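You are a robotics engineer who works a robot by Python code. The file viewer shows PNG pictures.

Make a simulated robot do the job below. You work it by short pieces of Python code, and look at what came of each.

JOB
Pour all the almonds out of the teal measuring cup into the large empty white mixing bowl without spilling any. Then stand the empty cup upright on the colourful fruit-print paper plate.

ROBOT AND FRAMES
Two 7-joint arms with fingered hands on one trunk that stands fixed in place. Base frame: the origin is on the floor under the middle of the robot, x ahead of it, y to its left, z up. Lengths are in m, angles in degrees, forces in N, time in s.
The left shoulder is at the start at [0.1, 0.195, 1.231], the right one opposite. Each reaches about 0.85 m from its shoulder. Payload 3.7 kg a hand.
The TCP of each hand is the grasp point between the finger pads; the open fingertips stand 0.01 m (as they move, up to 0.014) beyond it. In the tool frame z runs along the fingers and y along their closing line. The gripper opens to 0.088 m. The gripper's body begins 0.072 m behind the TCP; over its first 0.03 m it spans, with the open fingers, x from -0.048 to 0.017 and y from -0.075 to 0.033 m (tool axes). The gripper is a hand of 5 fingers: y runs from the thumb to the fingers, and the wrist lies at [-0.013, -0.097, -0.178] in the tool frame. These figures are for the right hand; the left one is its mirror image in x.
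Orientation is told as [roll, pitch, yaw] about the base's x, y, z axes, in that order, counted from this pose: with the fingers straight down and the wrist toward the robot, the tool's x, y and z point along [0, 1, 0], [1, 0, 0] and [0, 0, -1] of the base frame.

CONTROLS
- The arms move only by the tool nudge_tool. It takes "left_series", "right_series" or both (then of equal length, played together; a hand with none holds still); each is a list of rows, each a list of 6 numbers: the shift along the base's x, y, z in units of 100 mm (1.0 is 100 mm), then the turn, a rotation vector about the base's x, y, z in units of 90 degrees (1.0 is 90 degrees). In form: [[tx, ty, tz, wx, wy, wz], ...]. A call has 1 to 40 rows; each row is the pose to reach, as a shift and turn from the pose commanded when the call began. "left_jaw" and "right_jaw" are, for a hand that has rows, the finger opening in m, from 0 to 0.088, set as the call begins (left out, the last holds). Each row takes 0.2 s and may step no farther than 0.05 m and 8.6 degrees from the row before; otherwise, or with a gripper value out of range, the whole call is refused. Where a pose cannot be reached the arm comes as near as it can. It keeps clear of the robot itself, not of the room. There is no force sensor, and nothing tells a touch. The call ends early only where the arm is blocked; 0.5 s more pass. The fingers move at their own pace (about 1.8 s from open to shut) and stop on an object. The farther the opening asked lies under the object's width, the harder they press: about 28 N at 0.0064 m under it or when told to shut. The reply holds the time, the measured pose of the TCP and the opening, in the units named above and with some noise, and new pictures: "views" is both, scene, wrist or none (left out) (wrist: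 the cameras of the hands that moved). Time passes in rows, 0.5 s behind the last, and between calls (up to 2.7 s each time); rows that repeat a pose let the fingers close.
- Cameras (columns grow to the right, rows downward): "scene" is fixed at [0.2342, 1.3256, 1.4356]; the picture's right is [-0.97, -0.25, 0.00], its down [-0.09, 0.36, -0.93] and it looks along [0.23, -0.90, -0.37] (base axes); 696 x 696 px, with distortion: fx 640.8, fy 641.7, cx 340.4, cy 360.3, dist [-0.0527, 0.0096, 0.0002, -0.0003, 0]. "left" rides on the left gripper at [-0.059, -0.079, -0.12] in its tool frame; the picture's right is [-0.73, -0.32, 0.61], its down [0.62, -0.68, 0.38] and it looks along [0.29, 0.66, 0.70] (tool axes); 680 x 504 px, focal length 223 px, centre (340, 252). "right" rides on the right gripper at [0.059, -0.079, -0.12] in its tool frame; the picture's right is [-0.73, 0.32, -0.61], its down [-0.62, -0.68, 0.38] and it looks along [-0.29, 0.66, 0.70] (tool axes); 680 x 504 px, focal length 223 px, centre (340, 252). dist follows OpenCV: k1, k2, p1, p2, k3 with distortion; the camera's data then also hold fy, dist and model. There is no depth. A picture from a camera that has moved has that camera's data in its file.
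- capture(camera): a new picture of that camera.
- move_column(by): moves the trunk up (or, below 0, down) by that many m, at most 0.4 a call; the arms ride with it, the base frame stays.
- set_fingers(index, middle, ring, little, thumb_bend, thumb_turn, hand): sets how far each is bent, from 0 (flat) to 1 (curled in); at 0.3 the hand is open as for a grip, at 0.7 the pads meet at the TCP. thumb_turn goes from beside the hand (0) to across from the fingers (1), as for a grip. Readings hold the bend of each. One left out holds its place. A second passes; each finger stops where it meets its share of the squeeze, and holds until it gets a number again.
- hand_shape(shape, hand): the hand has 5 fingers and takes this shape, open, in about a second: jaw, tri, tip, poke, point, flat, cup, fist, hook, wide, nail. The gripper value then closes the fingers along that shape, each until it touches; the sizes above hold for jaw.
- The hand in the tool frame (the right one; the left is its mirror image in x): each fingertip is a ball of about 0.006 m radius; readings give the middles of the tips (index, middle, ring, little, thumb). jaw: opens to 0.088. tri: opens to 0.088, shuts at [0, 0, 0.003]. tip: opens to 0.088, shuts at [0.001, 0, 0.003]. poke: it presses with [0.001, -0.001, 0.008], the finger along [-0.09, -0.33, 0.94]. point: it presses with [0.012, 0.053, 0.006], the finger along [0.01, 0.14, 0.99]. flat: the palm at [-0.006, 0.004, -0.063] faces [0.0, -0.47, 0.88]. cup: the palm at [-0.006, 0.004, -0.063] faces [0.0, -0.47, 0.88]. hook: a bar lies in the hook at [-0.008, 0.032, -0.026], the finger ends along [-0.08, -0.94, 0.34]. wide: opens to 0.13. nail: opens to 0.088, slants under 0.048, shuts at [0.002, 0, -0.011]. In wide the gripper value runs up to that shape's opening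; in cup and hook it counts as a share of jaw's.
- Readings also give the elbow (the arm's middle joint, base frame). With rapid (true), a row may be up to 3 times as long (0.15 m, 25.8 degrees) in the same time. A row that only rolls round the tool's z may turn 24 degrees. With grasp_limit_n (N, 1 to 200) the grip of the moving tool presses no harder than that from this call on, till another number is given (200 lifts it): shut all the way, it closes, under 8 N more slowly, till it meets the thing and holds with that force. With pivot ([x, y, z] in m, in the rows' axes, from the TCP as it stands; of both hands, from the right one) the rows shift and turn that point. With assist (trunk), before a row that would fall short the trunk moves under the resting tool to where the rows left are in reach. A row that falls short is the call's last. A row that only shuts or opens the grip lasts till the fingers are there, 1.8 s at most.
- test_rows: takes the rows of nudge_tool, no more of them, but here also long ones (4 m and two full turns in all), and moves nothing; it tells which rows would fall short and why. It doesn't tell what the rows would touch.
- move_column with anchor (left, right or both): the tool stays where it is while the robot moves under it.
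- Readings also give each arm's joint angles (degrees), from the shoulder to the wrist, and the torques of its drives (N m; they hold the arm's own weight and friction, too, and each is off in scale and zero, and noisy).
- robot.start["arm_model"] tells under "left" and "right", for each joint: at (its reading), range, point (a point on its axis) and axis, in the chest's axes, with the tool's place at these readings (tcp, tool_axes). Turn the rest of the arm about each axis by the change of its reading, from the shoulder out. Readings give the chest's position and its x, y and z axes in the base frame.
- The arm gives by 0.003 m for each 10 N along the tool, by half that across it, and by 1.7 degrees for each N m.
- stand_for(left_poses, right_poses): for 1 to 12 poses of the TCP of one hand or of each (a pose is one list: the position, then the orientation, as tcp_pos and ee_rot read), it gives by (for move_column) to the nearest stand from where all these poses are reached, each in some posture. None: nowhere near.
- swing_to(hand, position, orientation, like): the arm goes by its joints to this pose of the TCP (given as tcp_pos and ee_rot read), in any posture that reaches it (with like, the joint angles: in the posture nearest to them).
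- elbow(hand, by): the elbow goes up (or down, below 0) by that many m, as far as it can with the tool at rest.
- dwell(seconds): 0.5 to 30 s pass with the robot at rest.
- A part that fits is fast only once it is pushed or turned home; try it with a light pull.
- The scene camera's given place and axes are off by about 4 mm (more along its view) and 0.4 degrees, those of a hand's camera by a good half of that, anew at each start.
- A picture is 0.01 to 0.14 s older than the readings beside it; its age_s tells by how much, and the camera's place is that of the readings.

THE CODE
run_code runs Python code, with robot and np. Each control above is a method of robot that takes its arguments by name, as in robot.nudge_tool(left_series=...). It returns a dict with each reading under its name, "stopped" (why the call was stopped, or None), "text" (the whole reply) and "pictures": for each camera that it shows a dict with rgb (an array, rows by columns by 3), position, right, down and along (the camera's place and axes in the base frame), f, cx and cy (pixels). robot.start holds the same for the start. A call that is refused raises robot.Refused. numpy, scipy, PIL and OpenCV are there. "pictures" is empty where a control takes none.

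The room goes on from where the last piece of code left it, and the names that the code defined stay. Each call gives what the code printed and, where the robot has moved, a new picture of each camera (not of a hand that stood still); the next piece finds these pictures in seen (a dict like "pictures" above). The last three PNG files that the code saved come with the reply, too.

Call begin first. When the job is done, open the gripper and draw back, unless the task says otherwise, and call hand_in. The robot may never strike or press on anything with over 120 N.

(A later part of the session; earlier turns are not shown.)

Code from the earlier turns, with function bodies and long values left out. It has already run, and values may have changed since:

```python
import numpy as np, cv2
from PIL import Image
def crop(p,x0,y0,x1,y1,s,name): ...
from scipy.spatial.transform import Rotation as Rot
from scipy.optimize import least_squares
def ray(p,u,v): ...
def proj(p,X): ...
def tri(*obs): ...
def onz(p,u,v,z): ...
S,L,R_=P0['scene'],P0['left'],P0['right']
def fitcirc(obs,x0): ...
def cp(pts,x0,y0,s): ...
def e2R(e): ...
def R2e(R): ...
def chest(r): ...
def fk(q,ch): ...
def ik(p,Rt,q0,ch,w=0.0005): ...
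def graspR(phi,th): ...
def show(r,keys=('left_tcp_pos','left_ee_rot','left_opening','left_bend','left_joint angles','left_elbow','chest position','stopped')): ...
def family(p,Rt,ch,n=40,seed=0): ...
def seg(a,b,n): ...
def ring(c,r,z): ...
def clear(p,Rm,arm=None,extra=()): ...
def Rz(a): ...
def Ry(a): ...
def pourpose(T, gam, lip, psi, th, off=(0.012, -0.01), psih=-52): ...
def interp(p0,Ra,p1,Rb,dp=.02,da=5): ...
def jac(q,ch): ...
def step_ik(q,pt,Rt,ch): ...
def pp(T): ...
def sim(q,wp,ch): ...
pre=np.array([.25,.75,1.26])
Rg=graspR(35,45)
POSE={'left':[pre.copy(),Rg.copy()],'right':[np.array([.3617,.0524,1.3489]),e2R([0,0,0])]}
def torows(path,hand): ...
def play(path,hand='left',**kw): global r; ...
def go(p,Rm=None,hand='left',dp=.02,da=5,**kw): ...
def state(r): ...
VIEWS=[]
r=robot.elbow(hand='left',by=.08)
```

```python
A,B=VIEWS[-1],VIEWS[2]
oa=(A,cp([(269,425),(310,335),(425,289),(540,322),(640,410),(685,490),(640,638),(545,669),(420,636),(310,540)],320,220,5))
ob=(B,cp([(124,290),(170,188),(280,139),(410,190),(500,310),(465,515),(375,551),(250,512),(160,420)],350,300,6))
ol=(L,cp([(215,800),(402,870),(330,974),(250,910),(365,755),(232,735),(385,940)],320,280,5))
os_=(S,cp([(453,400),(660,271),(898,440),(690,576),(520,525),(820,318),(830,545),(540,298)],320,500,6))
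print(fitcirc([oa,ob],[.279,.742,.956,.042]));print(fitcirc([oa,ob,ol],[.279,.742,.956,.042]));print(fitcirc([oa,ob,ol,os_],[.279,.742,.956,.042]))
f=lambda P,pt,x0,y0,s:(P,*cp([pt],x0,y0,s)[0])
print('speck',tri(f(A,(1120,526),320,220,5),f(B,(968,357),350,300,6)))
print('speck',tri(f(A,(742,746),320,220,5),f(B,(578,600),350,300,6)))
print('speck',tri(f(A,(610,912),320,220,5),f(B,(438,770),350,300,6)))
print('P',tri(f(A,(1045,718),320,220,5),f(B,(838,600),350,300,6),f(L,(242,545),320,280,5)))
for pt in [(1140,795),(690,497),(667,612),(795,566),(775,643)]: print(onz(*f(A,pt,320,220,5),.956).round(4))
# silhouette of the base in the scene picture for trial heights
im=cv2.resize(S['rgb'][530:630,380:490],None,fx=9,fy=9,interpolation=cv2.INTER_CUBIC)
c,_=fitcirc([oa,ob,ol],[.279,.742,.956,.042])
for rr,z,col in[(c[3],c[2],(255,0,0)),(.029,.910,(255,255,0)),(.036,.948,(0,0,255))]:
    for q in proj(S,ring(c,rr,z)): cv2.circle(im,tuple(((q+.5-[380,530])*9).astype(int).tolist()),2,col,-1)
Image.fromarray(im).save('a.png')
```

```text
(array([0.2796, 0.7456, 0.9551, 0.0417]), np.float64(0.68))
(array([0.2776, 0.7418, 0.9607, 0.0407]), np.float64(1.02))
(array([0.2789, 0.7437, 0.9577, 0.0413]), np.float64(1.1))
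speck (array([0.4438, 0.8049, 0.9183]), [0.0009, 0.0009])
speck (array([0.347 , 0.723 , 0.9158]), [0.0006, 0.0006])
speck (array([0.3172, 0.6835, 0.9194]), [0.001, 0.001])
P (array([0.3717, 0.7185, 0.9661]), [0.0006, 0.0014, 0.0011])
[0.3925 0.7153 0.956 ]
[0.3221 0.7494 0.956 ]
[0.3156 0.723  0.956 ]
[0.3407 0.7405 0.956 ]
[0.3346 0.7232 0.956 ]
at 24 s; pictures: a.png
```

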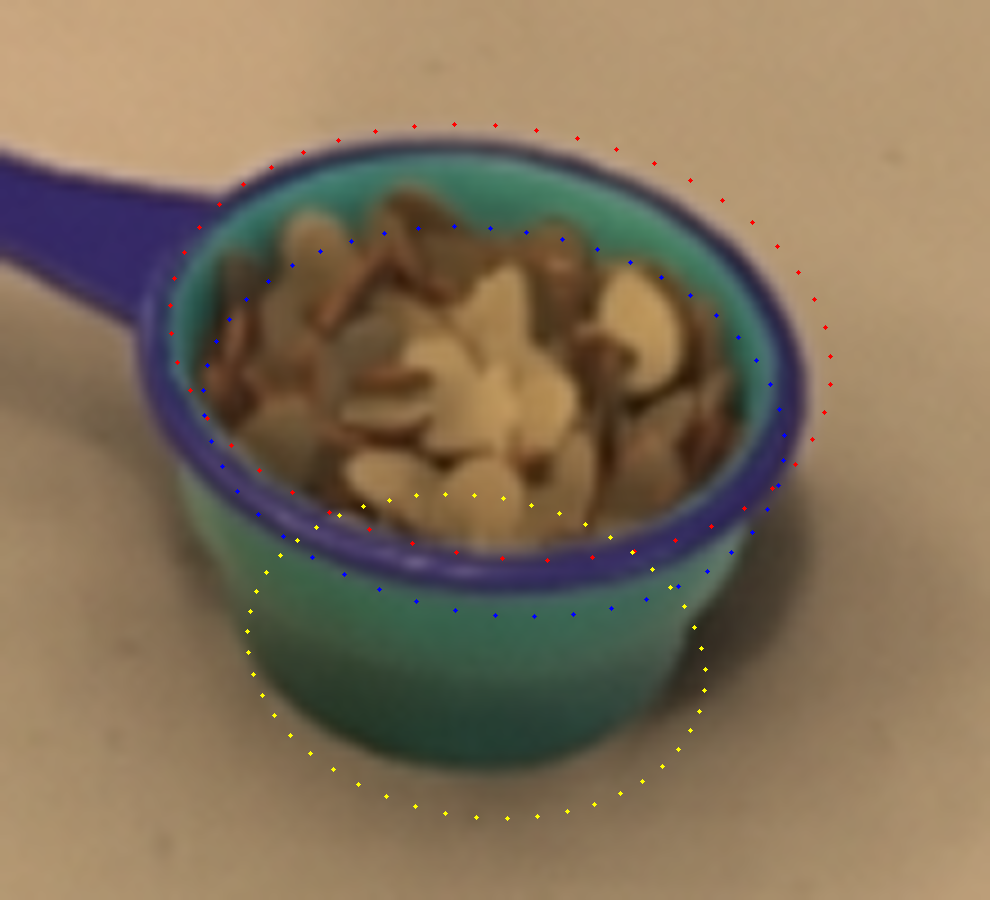

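```python
ALL=[L]+VIEWS
for p,Rm in [([.20,.72,1.06],graspR(10,45)),([.22,.76,1.08],graspR(-10,55)),([.22,.72,1.09],graspR(20,65)),([.20,.69,1.06],graspR(45,40)),([.215,.697,1.02],Rg)]:
    go(p,Rm);c=state(r);ALL.append(robot.capture(camera='left')['pictures']['left'])
    if c['glass'][0]<.08 or r.get('bad'):break
Image.fromarray(np.vstack([np.hstack([ALL[-5]['rgb'],ALL[-4]['rgb']]),np.hstack([ALL[-3]['rgb'],ALL[-2]['rgb']])])).save('a.png')
```

```text
[0.1995, 0.7196, 1.0608] [-45.1, 0.2, 99.9] 0.1148 [134.  44.  96. 112. -45. -72. -63.] elb [0.2847, 0.4468, 1.3525] {'bowl': (0.302, 'f'), 'glass': (0.165, 'f'), 'yellow': (0.197, 'f'), 'table': (0.126, 'f')} chest [0.0791, -0.0005, 1.2353]
[0.2202, 0.7605, 1.0799] [-34.8, 0.0, 80.1] 0.1148 [130.  48.  91.  92. -60. -76. -60.] elb [0.2758, 0.4628, 1.3333] {'bowl': (0.311, 'f'), 'glass': (0.195, 'f'), 'yellow': (0.149, 'f'), 'table': (0.149, 'f')} chest [0.0794, -0.0007, 1.2352]
[0.2193, 0.7198, 1.0897] [-24.8, 0.0, 110.2] 0.1148 [124.  27.  93. 111. -60. -51. -41.] elb [0.3597, 0.3762, 1.3429] {'bowl': (0.281, 'f'), 'glass': (0.154, 'f'), 'yellow': (0.193, 'f'), 'table': (0.162, 'f')} chest [0.0792, -0.0003, 1.2351]
[0.1993, 0.6895, 1.0586] [-49.6, 0.2, 135.0] 0.1148 [117.  24. 106. 127. -18. -51. -40.] elb [0.3808, 0.3535, 1.3087] {'bowl': (0.273, 'f'), 'glass': (0.135, 'f'), 'yellow': (0.241, 'f'), 'table': (0.123, 'f')} chest [0.0791, -0.0005, 1.2351]
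[0.2145, 0.6963, 1.0201] [-45.0, -0.1, 125.1] 0.1148 [112.  28. 110. 122. -20. -57. -45.] elb [0.3753, 0.376, 1.2848] {'bowl': (0.259, 'elb'), 'glass': (0.112, 'elb'), 'yellow': (0.218, 'f'), 'table': (0.086, 'f')} chest [0.0791, -0.0005, 1.2351]
at 32 s; pictures: scene, a.png
```

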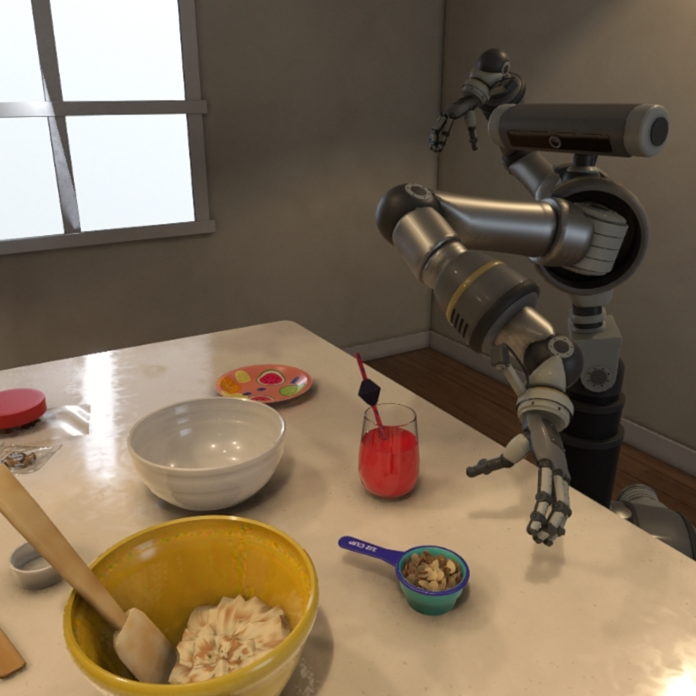

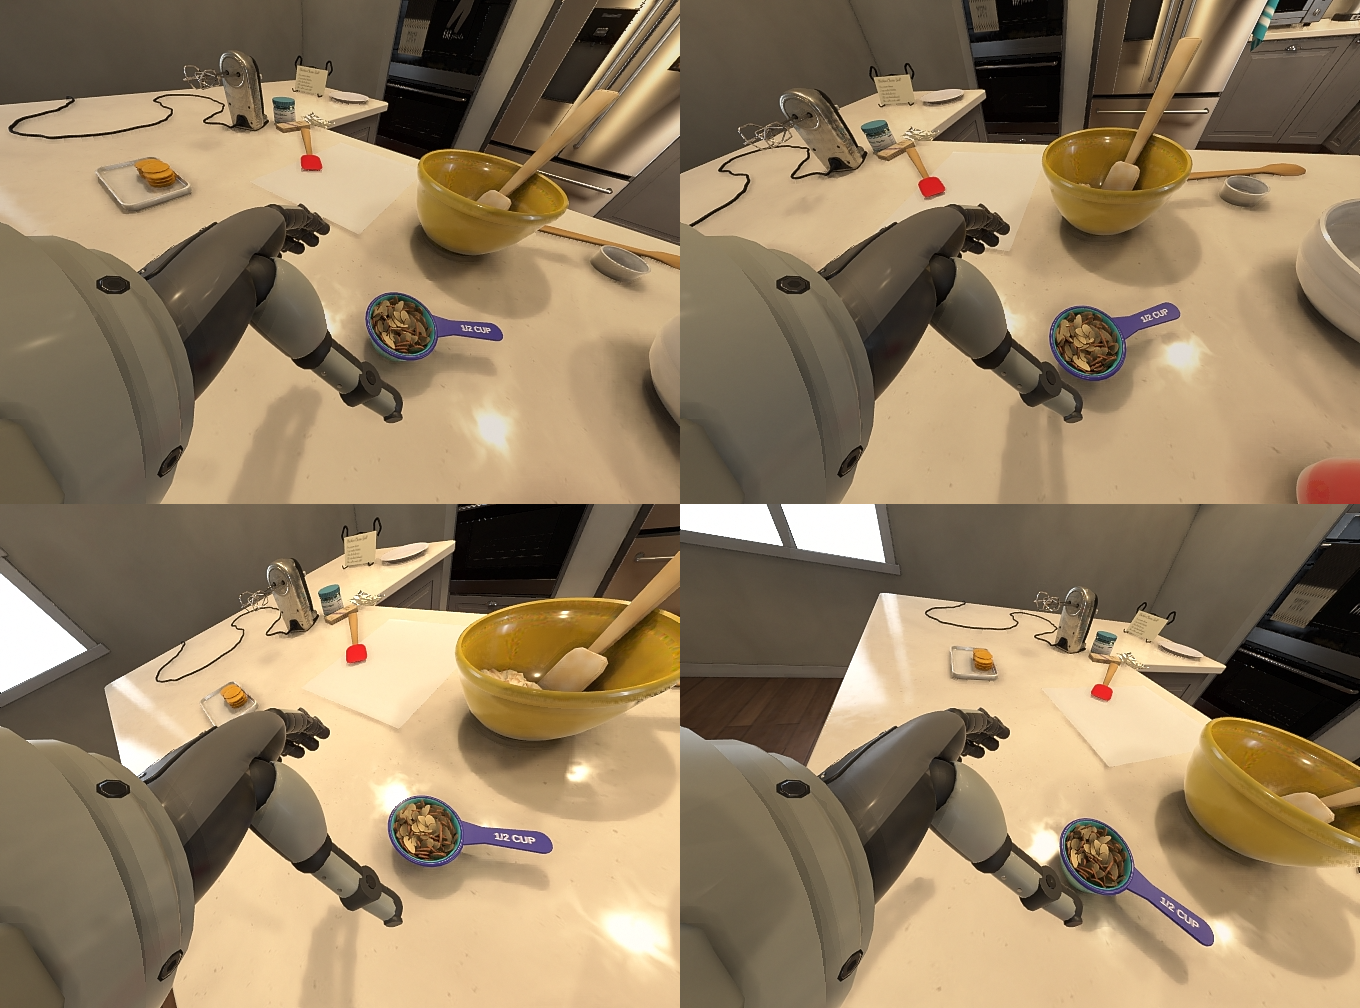

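```python
sift=cv2.SIFT_create(contrastThreshold=.012)
mask=np.full((504,680),255,np.uint8)
cv2.fillPoly(mask,[np.array([(0,215),(130,255),(240,198),(335,198),(338,330),(410,385),(410,430),(335,412),(250,335),(200,400),(170,504),(0,504)])],0)
F=[]
for P in ALL:
    g=cv2.resize(cv2.cvtColor(P['rgb'],cv2.COLOR_RGB2GRAY),None,fx=2,fy=2,interpolation=cv2.INTER_CUBIC)
    k,d=sift.detectAndCompute(g,cv2.resize(mask,None,fx=2,fy=2));F.append(((np.array([x.pt for x in k])+.25)/2-.5,d))
bf=cv2.BFMatcher();M=[]
for i in range(len(ALL)):
    for j in range(i+1,len(ALL)):
        for m,n in bf.knnMatch(F[i][1],F[j][1],k=2):
            if m.distance<.7*n.distance:
                a,b=F[i][0][m.queryIdx],F[j][0][m.trainIdx]
                X,_=tri((ALL[i],*a),(ALL[j],*b))
                if (X-ALL[i]['position'])@ALL[i]['along']>.05 and np.linalg.norm(proj(ALL[i],X)[0]-a)<3 and np.linalg.norm(proj(ALL[j],X)[0]-b)<3: M.append((i,m.queryIdx,j,m.trainIdx))
par={}
def fd(a):
    while par.setdefault(a,a)!=a:a=par[a]
    return a
for i,a,j,b in M: par[fd((i,a))]=fd((j,b))
TR={}
for k in list(par): TR.setdefault(fd(k),[]).append(k)
TR=[v for v in TR.values() if len(v)>=3 and len({i for i,_ in v})==len(v)]
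print(len(M),len(TR))
def corr(P,x,y=None):
    Rc=np.stack([P['right'],P['down'],P['along']],1);Q=dict(P)
    Rn=Rc@Rot.from_rotvec(x[3:6]).as_matrix();pos=P['position']+Rc@x[:3]
    if y is not None: Rn=Rn@Rot.from_rotvec(y[3:6]).as_matrix();pos=pos+y[:3]
    Q['position']=pos;Q['right'],Q['down'],Q['along']=Rn.T;return Q
oi=np.array([i for v in TR for i,_ in v]);ot=np.array([k for k,v in enumerate(TR) for _ in v]);ouv=np.array([F[i][0][a] for v in TR for i,a in v])
dc=np.c_[(ouv-[340,252])/222.9,np.ones(len(ouv))]
def solveX(x):
    C=[corr(P,x[:6],x[6+6*i:12+6*i]) for i,P in enumerate(ALL)]
    Rs=np.array([np.stack([c['right'],c['down'],c['along']],1) for c in C])[oi];o=np.array([c['position'] for c in C])[oi]
    d=np.einsum('nij,nj->ni',Rs,dc);d/=np.linalg.norm(d,axis=1)[:,None]
    Mx=np.eye(3)-d[:,:,None]*d[:,None,:];w=np.ones(len(d))
    for _ in range(2):
        Aa=np.zeros((len(TR),3,3));bb=np.zeros((len(TR),3))
        np.add.at(Aa,ot,Mx*w[:,None,None]);np.add.at(bb,ot,np.einsum('nij,nj->ni',Mx,o)*w[:,None])
        X=np.linalg.solve(Aa+1e-9*np.eye(3),bb[...,None])[...,0];c=np.einsum('nji,nj->ni',Rs,X[ot]-o);w=1/np.maximum(c[:,2],.05)**2
    return X,(c[:,:2]/c[:,2:]-dc[:,:2])*222.9,C
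sig=np.r_[[.002]*3,[.004]*3,([.0004]*3+[.002]*3)*len(ALL)]
def res(z):
    e=solveX(z*sig)[1].ravel()/.35
    return np.r_[e/(1+(e/2)**2)**.25,z]
s=least_squares(res,np.zeros(len(sig)));xb=s.x*sig;X,e,CAM=solveX(xb)
print('mount',xb[:3].round(4),np.degrees(xb[3:6]).round(2),'med err',np.median(np.abs(e)))
print('sd',(np.sqrt(np.diag(np.linalg.inv(s.jac.T@s.jac)))*sig)[:6].round(4))
near=(np.linalg.norm(X[:,:2]-[.28,.75],axis=1)<.45)&(X[:,2]<.935)&(X[:,2]>.88)
print(np.sort(X[near,2]).round(4))
print(fitcirc([(CAM[5],oa[1]),(CAM[3],ob[1]),(CAM[0],ol[1])],[.279,.742,.956,.042]))
```

```text
10690 1350
mount [-0.0009  0.0005  0.0034] [-0.05 -0.06 -0.05] med err 0.19235312557017373
sd [0.0004 0.0007 0.001  0.0012 0.0018 0.0021]
[0.8903 0.8977 0.8978 0.9092 0.9098 0.9105 0.9105 0.9111 0.9112 0.9113
 0.9113 0.9114 0.9115 0.9115 0.9117 0.9117 0.9118 0.9118 0.9119 0.9119
 0.912  0.9123 0.9124 0.9127 0.9127 0.9127 0.9129 0.9133 0.9135 0.9137
 0.9139 0.9139 0.9142 0.9144 0.9144 0.9145 0.9146 0.9147 0.9147 0.915
 0.915  0.9153 0.9153 0.9154 0.9157 0.9157 0.9188 0.9196 0.9205 0.9212
 0.9265 0.927  0.927  0.9281 0.9281 0.9283 0.9283 0.9283 0.9298 0.9308
 0.9317 0.9319 0.9323 0.9325 0.9332 0.9334 0.9345]
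(array([0.2771, 0.7453, 0.9557, 0.0409]), np.float64(0.49))
at 32 s; pictures: none, as the robot has not moved
```

```python
ZT=.914;CUP=np.array([.2771,.7453,.9557])
r=robot.elbow(hand='left',by=.1);state(r)
ims=[]
def snap():
    P=robot.capture(camera='scene')['pictures']['scene'];Q=robot.capture(camera='left')['pictures']['left']
    a=cv2.resize(P['rgb'][420:560,450:590],None,fx=3,fy=3,interpolation=cv2.INTER_CUBIC);a=(255*(a/255.)**0.7).astype(np.uint8)
    b=cv2.resize(Q['rgb'][180:460,190:470],(420,420),interpolation=cv2.INTER_CUBIC);ims.append(np.vstack([a,b]))
r=robot.hand_shape(shape='tri',hand='left');print(r['left_bend'],r['left_fingertips']);snap()
r=robot.hand_shape(shape='wide',hand='left')
play([POSE['left']]*4,left_jaw=.10);print(r['left_bend'],r['left_fingertips']);snap()
r=robot.set_fingers(index=.4,middle=.4,thumb_bend=.4,hand='left');print(r['left_bend'],r['left_fingertips']);snap()
Image.fromarray(np.hstack(ims)).save('a.png')
```

```text
[0.2157, 0.6965, 1.0193] [-44.9, -0.2, 125.1] 0.1148 [141.  37. 111. 122. -13. -48. -78.] elb [0.2939, 0.4173, 1.3901] {'bowl': (0.26, 'f'), 'glass': (0.124, 'f'), 'yellow': (0.217, 'f'), 'table': (0.081, 'f')} chest [0.0828, 0.0, 1.2337]
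[0.31, 0.3, 0.92, 0.92, 0.35, 0.97] [[-0.0069, 0.0475, 0.0031], [0.0071, 0.0512, 0.003], [0.0205, -0.0048, -0.042], [0.0311, -0.006, -0.0453], [-0.0014, -0.0503, 0.0011]]
[0.27, 0.26, 0.25, 0.23, 0.07, 0.98] [[-0.0056, 0.0553, -0.0008], [0.0091, 0.0563, -0.0004], [0.0229, 0.0581, -0.0033], [0.0375, 0.053, -0.0195], [-0.0006, -0.0563, -0.0023]]
[0.4, 0.4, 0.25, 0.23, 0.36, 0.97] [[-0.0051, 0.039, 0.0035], [0.0083, 0.0395, 0.0028], [0.0229, 0.0581, -0.0033], [0.0375, 0.053, -0.0195], [-0.0016, -0.0399, 0.003]]
at 39 s; pictures: scene, left, a.png
```

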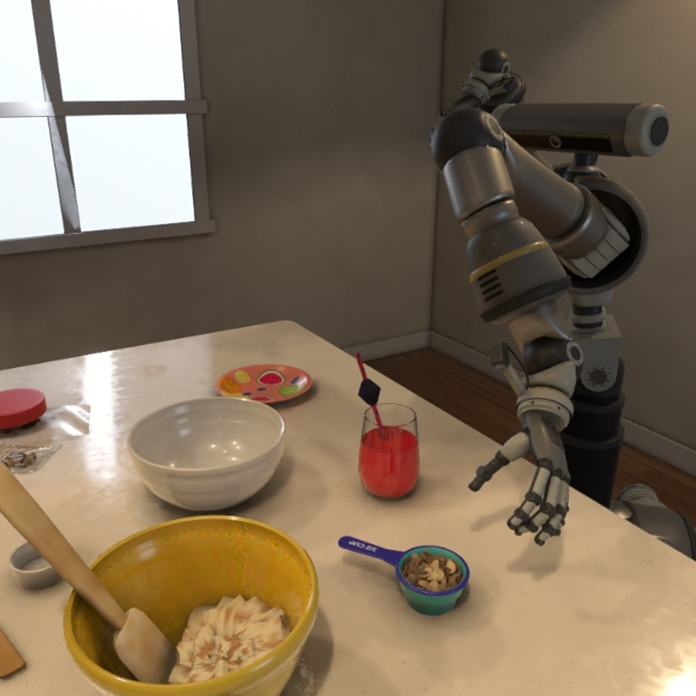

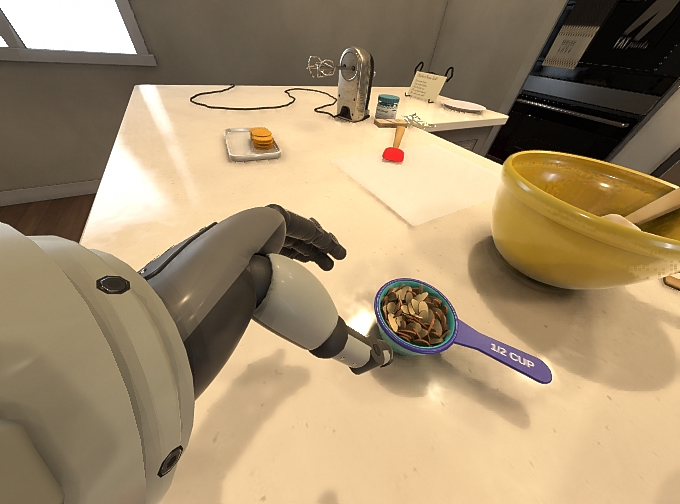

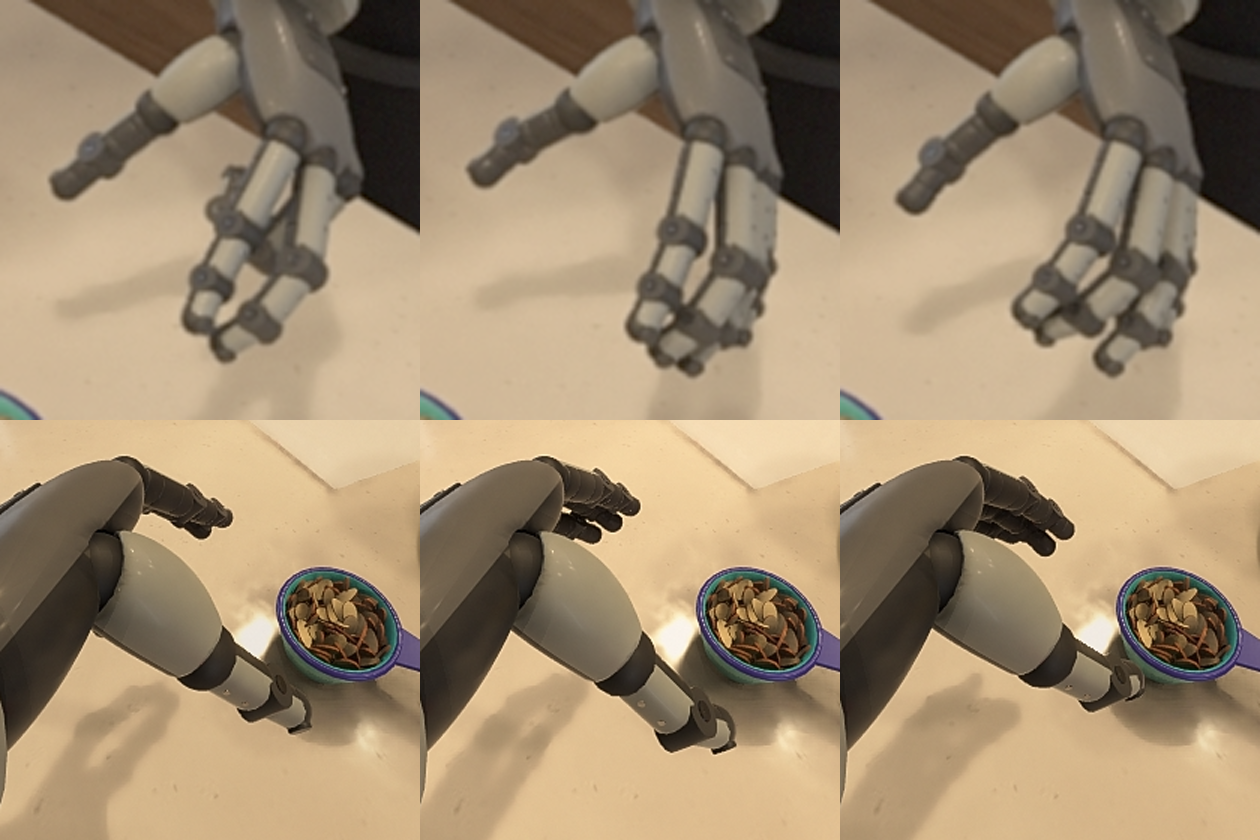

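```python
r=robot.hand_shape(shape='wide',hand='left')
a_=np.array([np.cos(np.radians(35)),np.sin(np.radians(35)),0]);l_=np.array([-a_[1],a_[0],0])
G=CUP+.016*a_-.001*l_;G[2]=.9445;print(G)
go([.25,.725,1.015],Rg,left_jaw=.11);state(r)
r=robot.elbow(hand='left',by=.05);state(r)
go(G+[0,0,.055],Rg,dp=.015);state(r)
r=robot.elbow(hand='left',by=.05);state(r)
def cam(): return corr(robot.capture(camera='left')['pictures']['left'],xb[:6])
def scn(): return robot.capture(camera='scene')['pictures']['scene']
def over(P,box,s,items,name,g=1):
    x0,y0,x1,y1=box;im=cv2.resize(P['rgb'][y0:y1,x0:x1],None,fx=s,fy=s,interpolation=cv2.INTER_CUBIC);im=(255*(im/255.)**g).astype(np.uint8)
    for X,col in items:
        for q in proj(P,X):
            if np.all(np.abs(q)<3000): cv2.circle(im,tuple(((q+.5-[x0,y0])*s).astype(int).tolist()),2,col,-1)
    Image.fromarray(im).save(name)
def tips(r): return np.array(r['left_tcp_pos'])+np.array(r['left_fingertips'])@e2R(r['left_ee_rot']).T
over(cam(),(240,170,520,450),3,[(ring(CUP,.041,CUP[2]),(255,0,0)),(tips(r),(0,255,0))],'a.png')
over(scn(),(320,430,520,630),4,[(ring(CUP,.041,CUP[2]),(255,0,0)),(tips(r),(0,255,0))],'b.png')
```

```text
[0.29078001 0.75365807 0.9445    ]
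[0.2493, 0.7244, 1.0152] [-45.0, -0.1, 125.1] 0.1133 [138.  37. 115. 114. -10. -41. -77.] elb [0.3027, 0.4155, 1.3792] {'bowl': (0.232, 'f'), 'glass': (0.114, 'flange'), 'yellow': (0.175, 'f'), 'table': (0.077, 'f')} chest [0.0806, 0.0008, 1.2347]
[0.2481, 0.7255, 1.0161] [-45.0, -0.2, 125.1] 0.1133 [ 161.   45.  114.  114.    2.  -40. -109.] elb [0.2116, 0.4501, 1.4158] {'bowl': (0.234, 'f'), 'glass': (0.115, 'flange'), 'yellow': (0.175, 'f'), 'table': (0.078, 'f')} chest [0.0781, -0.0009, 1.2362]
[0.2916, 0.7546, 0.9985] [-45.0, -0.1, 125.1] 0.1133 [ 148.   45.  122.  104.    5.  -34. -104.] elb [0.2551, 0.4475, 1.3844] {'bowl': (0.202, 'f'), 'glass': (0.087, 'wrist'), 'yellow': (0.128, 'f'), 'table': (0.06, 'f')} chest [0.0797, 0.0011, 1.2338]
[0.2906, 0.7538, 0.9998] [-45.0, -0.1, 125.1] 0.1133 [ 152.   47.  122.  104.    9.  -34. -111.] elb [0.2383, 0.4554, 1.3895] {'bowl': (0.203, 'f'), 'glass': (0.089, 'wrist'), 'yellow': (0.128, 'f'), 'table': (0.062, 'f')} chest [0.0784, 0.0003, 1.2359]
at 44 s; pictures: scene, left, a.png, b.png
```

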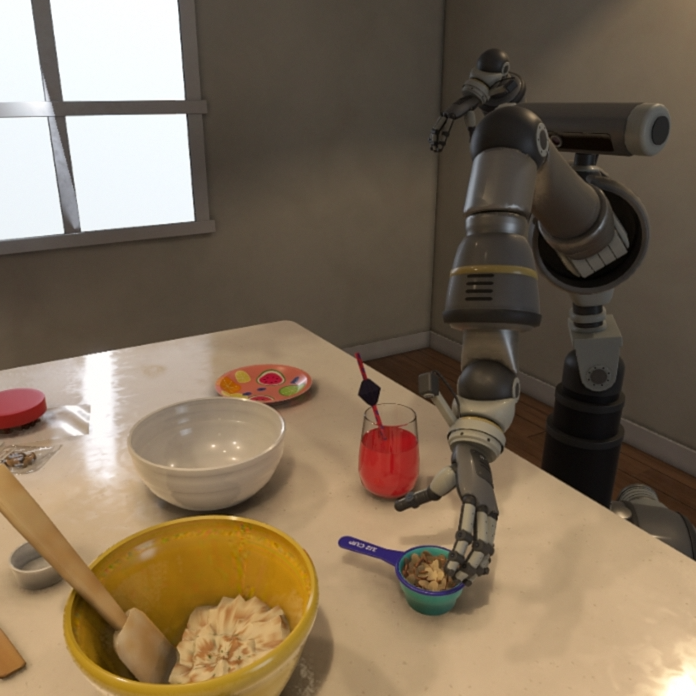

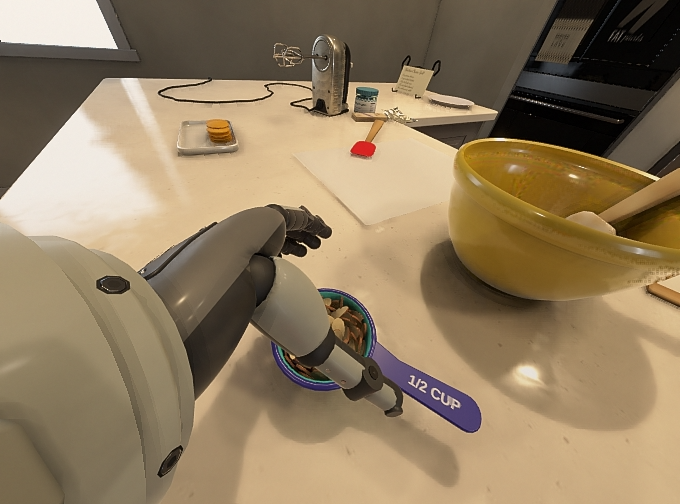

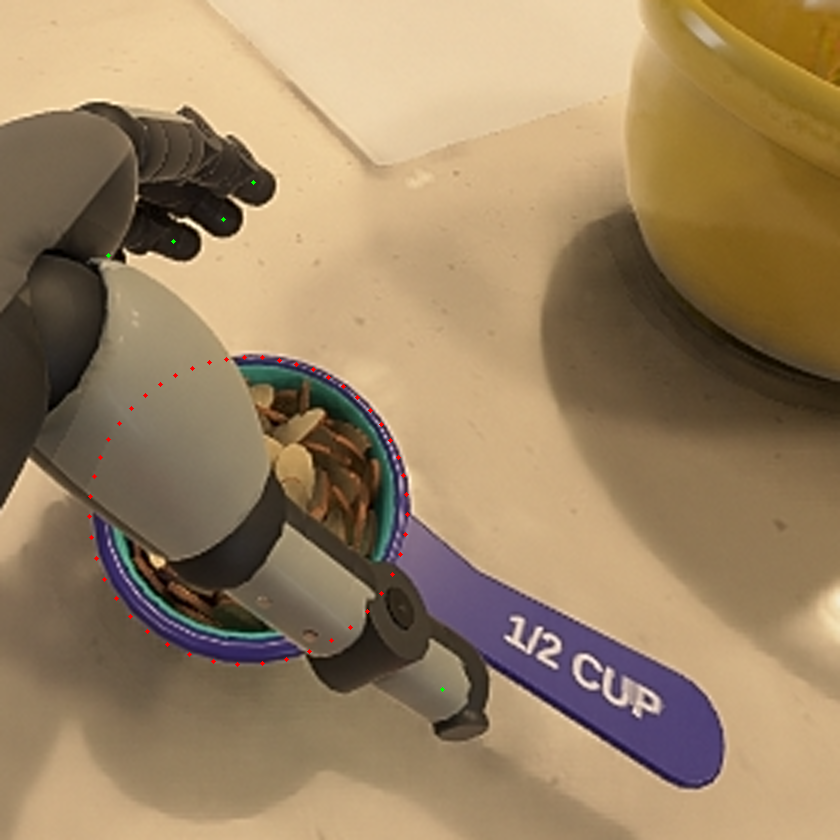

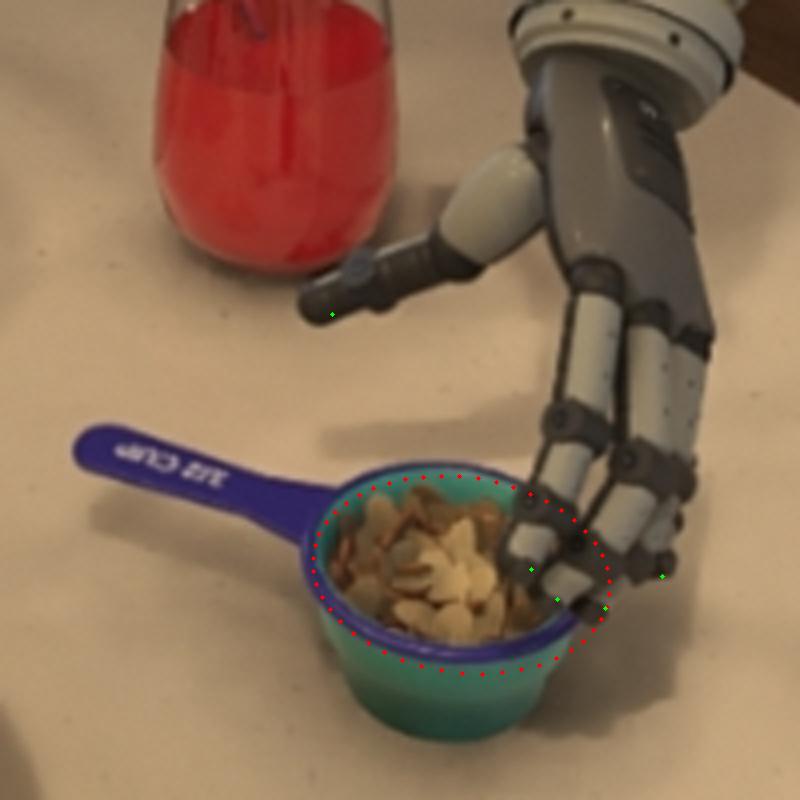

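```python
for dz in (.025,.0):
    go(G+[0,0,dz],Rg,dp=.006);c=state(r)
    if r.get('bad') or c['glass'][0]<.04:break
over(cam(),(240,170,520,450),3,[(ring(CUP,.041,CUP[2]),(255,0,0)),(tips(r),(0,255,0))],'a.png')
over(scn(),(340,470,520,640),5,[(ring(CUP,.041,CUP[2]),(255,0,0)),(tips(r),(0,255,0))],'b.png',.8)
print(tips(r).round(4),r['left_joint torques'])
```

```text
[0.2915, 0.7544, 0.968] [-44.8, 0.0, 125.1] 0.1133 [ 147.   50.  127.  102.   10.  -37. -111.] elb [0.2424, 0.4647, 1.3659] {'bowl': (0.201, 'cam'), 'glass': (0.073, 'wrist'), 'yellow': (0.134, 'f'), 'table': (0.03, 'f')} chest [0.0787, 0.0004, 1.2358]
[0.2909, 0.7534, 0.945] [-45.2, 0.0, 125.1] 0.1133 [ 146.   54.  129.  100.   10.  -39. -113.] elb [0.2378, 0.4766, 1.3454] {'bowl': (0.195, 'cam'), 'glass': (0.061, 'fore'), 'yellow': (0.14, 'f'), 'table': (0.007, 'f')} chest [0.0816, -0.0007, 1.2318]
[[0.2558 0.8028 0.9524]
 [0.249  0.798  0.9404]
 [0.2369 0.7907 0.934 ]
 [0.2236 0.7776 0.9359]
 [0.3229 0.7006 0.9483]] [5.39, -11.78, -2.18, -2.72, 0.0, -0.63, -0.05]
at 47 s; pictures: scene, left, a.png, b.png
```

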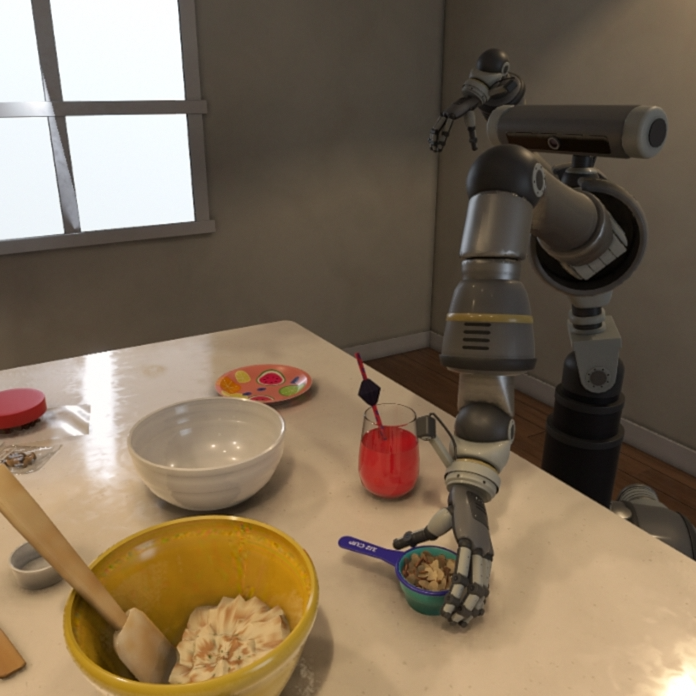

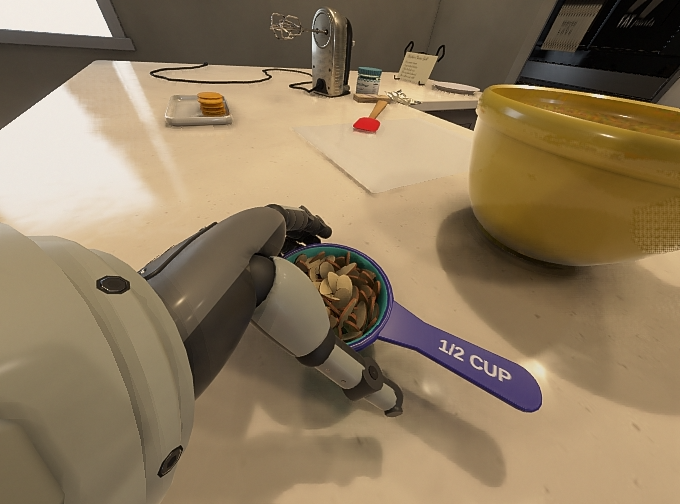

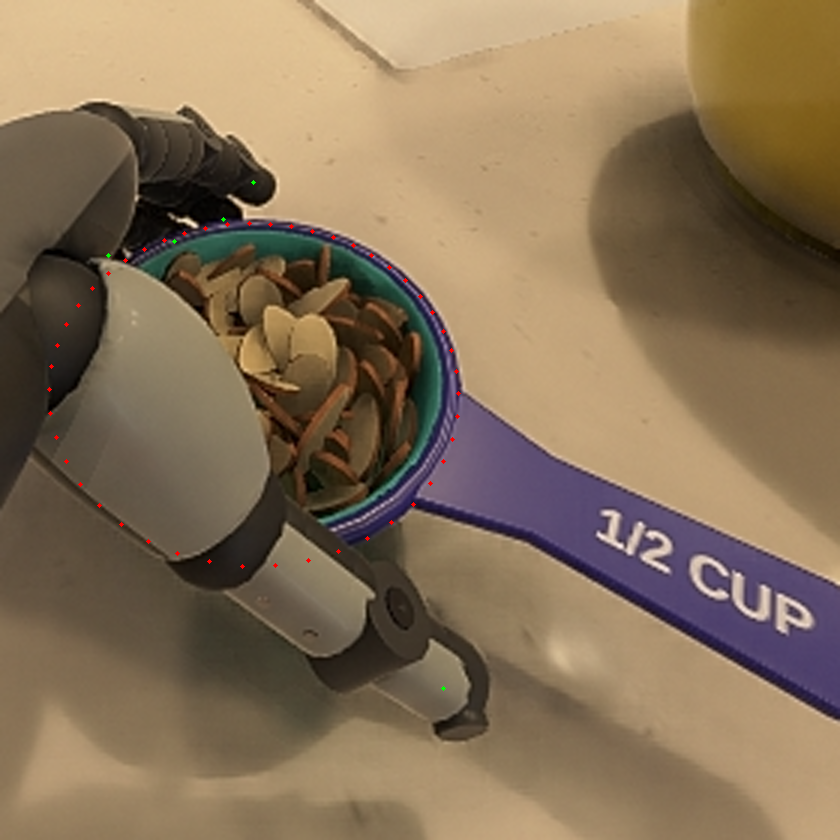

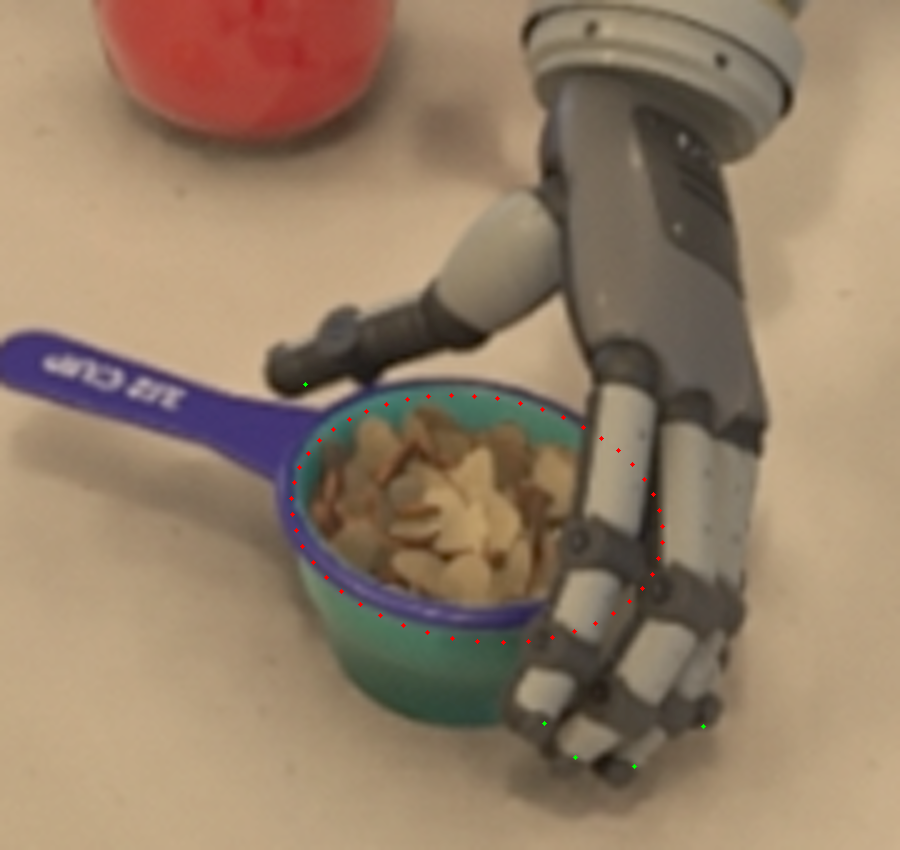

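```python
play([POSE['left']]*3,left_jaw=.098,grasp_limit_n=16);state(r);print(r['left_bend'],r['left_fingertips'])
def look(tag='',C=None):
    global Pw,Ps
    Pw=cam();Ps=scn()
    its=[(tips(r),(0,255,0))]+([(C,(255,0,0))] if C is not None else [])
    over(Pw,(240,170,560,450),3,its,'a.png')
    u,v=proj(Ps,np.array(r['left_tcp_pos']))[0].astype(int);u=int(np.clip(u,100,596));v=int(np.clip(v,100,596))
    over(Ps,(u-100,v-100,u+100,v+100),4,[],'b.png',.8)
look(C=ring(CUP,.041,CUP[2]))
```

```text
[0.2907, 0.7534, 0.9453] [-45.2, 0.0, 125.1] 0.0944 [ 146.   54.  129.  100.   10.  -39. -113.] elb [0.2378, 0.4766, 1.3454] {'bowl': (0.195, 'cam'), 'glass': (0.061, 'fore'), 'yellow': (0.141, 'f'), 'table': (0.007, 'f')} chest [0.0814, -0.0008, 1.2318]
[0.28, 0.27, 0.26, 0.24, 0.17, 0.97] [[-0.0045, 0.0541, 0.0003], [0.0092, 0.055, 0.0004], [0.0234, 0.0547, -0.0035], [0.0356, 0.0535, -0.0191], [-0.0001, -0.0557, -0.0015]]
at 49 s; pictures: scene, left, a.png, b.png
```

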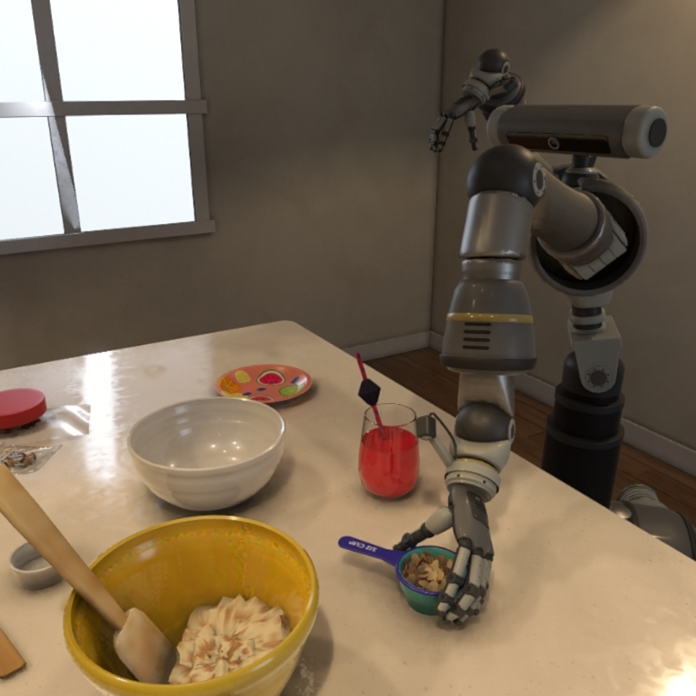

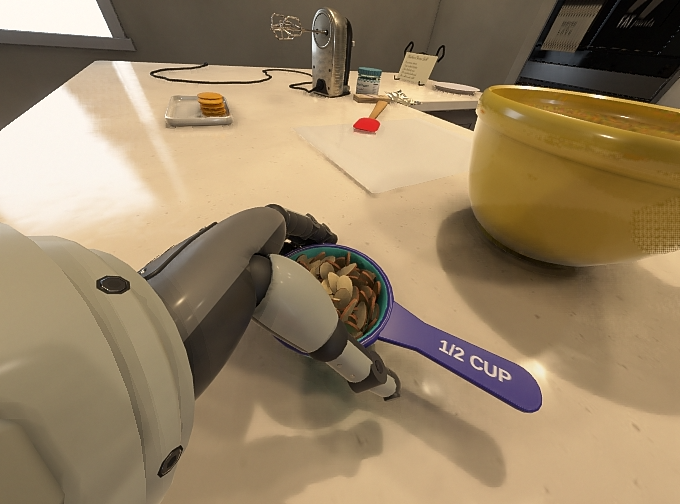

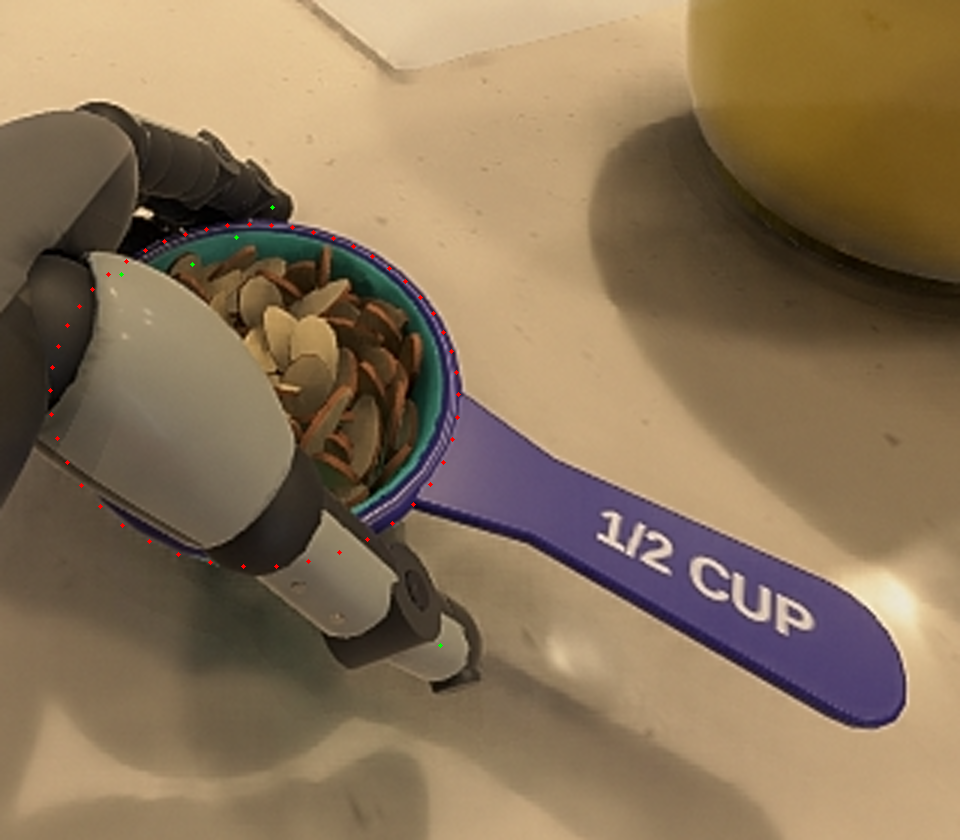

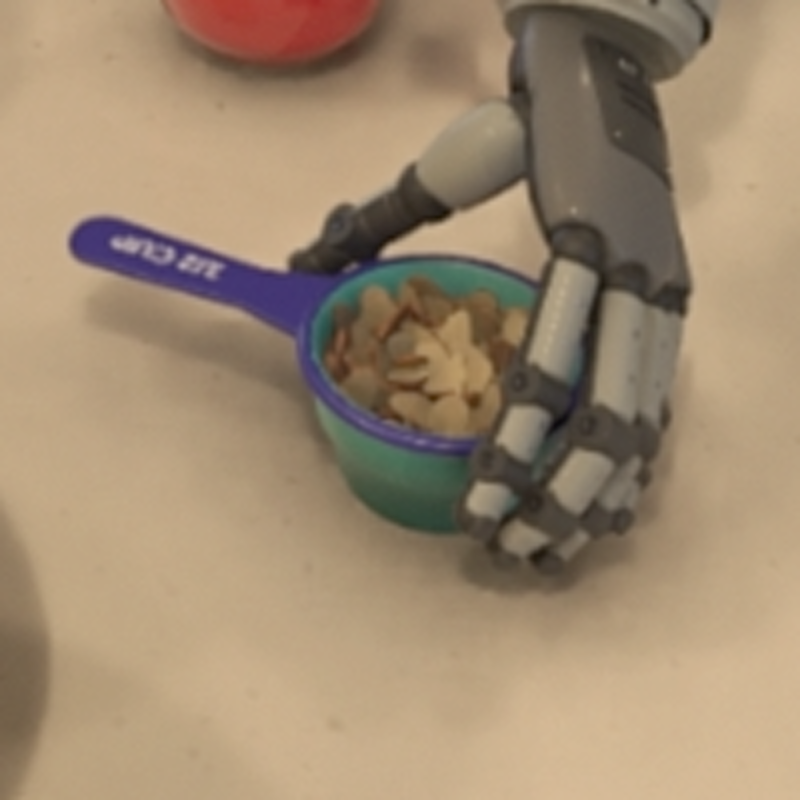

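```python
r=robot.set_fingers(index=.32,middle=.33,thumb_bend=.28,hand='left');print(r['left_opening'],r['left_bend'],r['left_fingertips'])
P1=cam()
r=robot.set_fingers(index=.40,middle=.42,thumb_bend=.38,hand='left');print(r['left_opening'],r['left_bend'],r['left_fingertips']);print(r['text'][:200])
look(C=ring(CUP,.041,CUP[2]))
over(P1,(240,170,560,450),3,[(ring(CUP,.041,CUP[2]),(255,0,0))],'c.png')
```

```text
0.083 [0.33, 0.33, 0.26, 0.24, 0.27, 0.97] [[-0.0054, 0.0472, 0.0031], [0.0087, 0.0457, 0.0033], [0.0234, 0.0547, -0.0035], [0.0356, 0.0535, -0.0191], [0.0004, -0.0508, 0.0006]]
0.07 [0.36, 0.42, 0.26, 0.24, 0.41, 0.97] [[-0.0048, 0.0427, 0.003], [0.0099, 0.0374, 0.0028], [0.0234, 0.0547, -0.0035], [0.0356, 0.0535, -0.0191], [-0.0031, -0.0425, 0.0027]]
time_s: 51.1
left_tcp_pos: [0.2908, 0.7535, 0.9453]
left_ee_rot: [-45.2, -0.1, 125.1]
left_opening: 0.07
left_shape: fingers
left_bend: [0.36, 0.42, 0.26, 0.24, 0.41, 0.97]
left_fingertips: [[-0.0048,
at 51 s; pictures: scene, left, a.png, b.png, c.png
```

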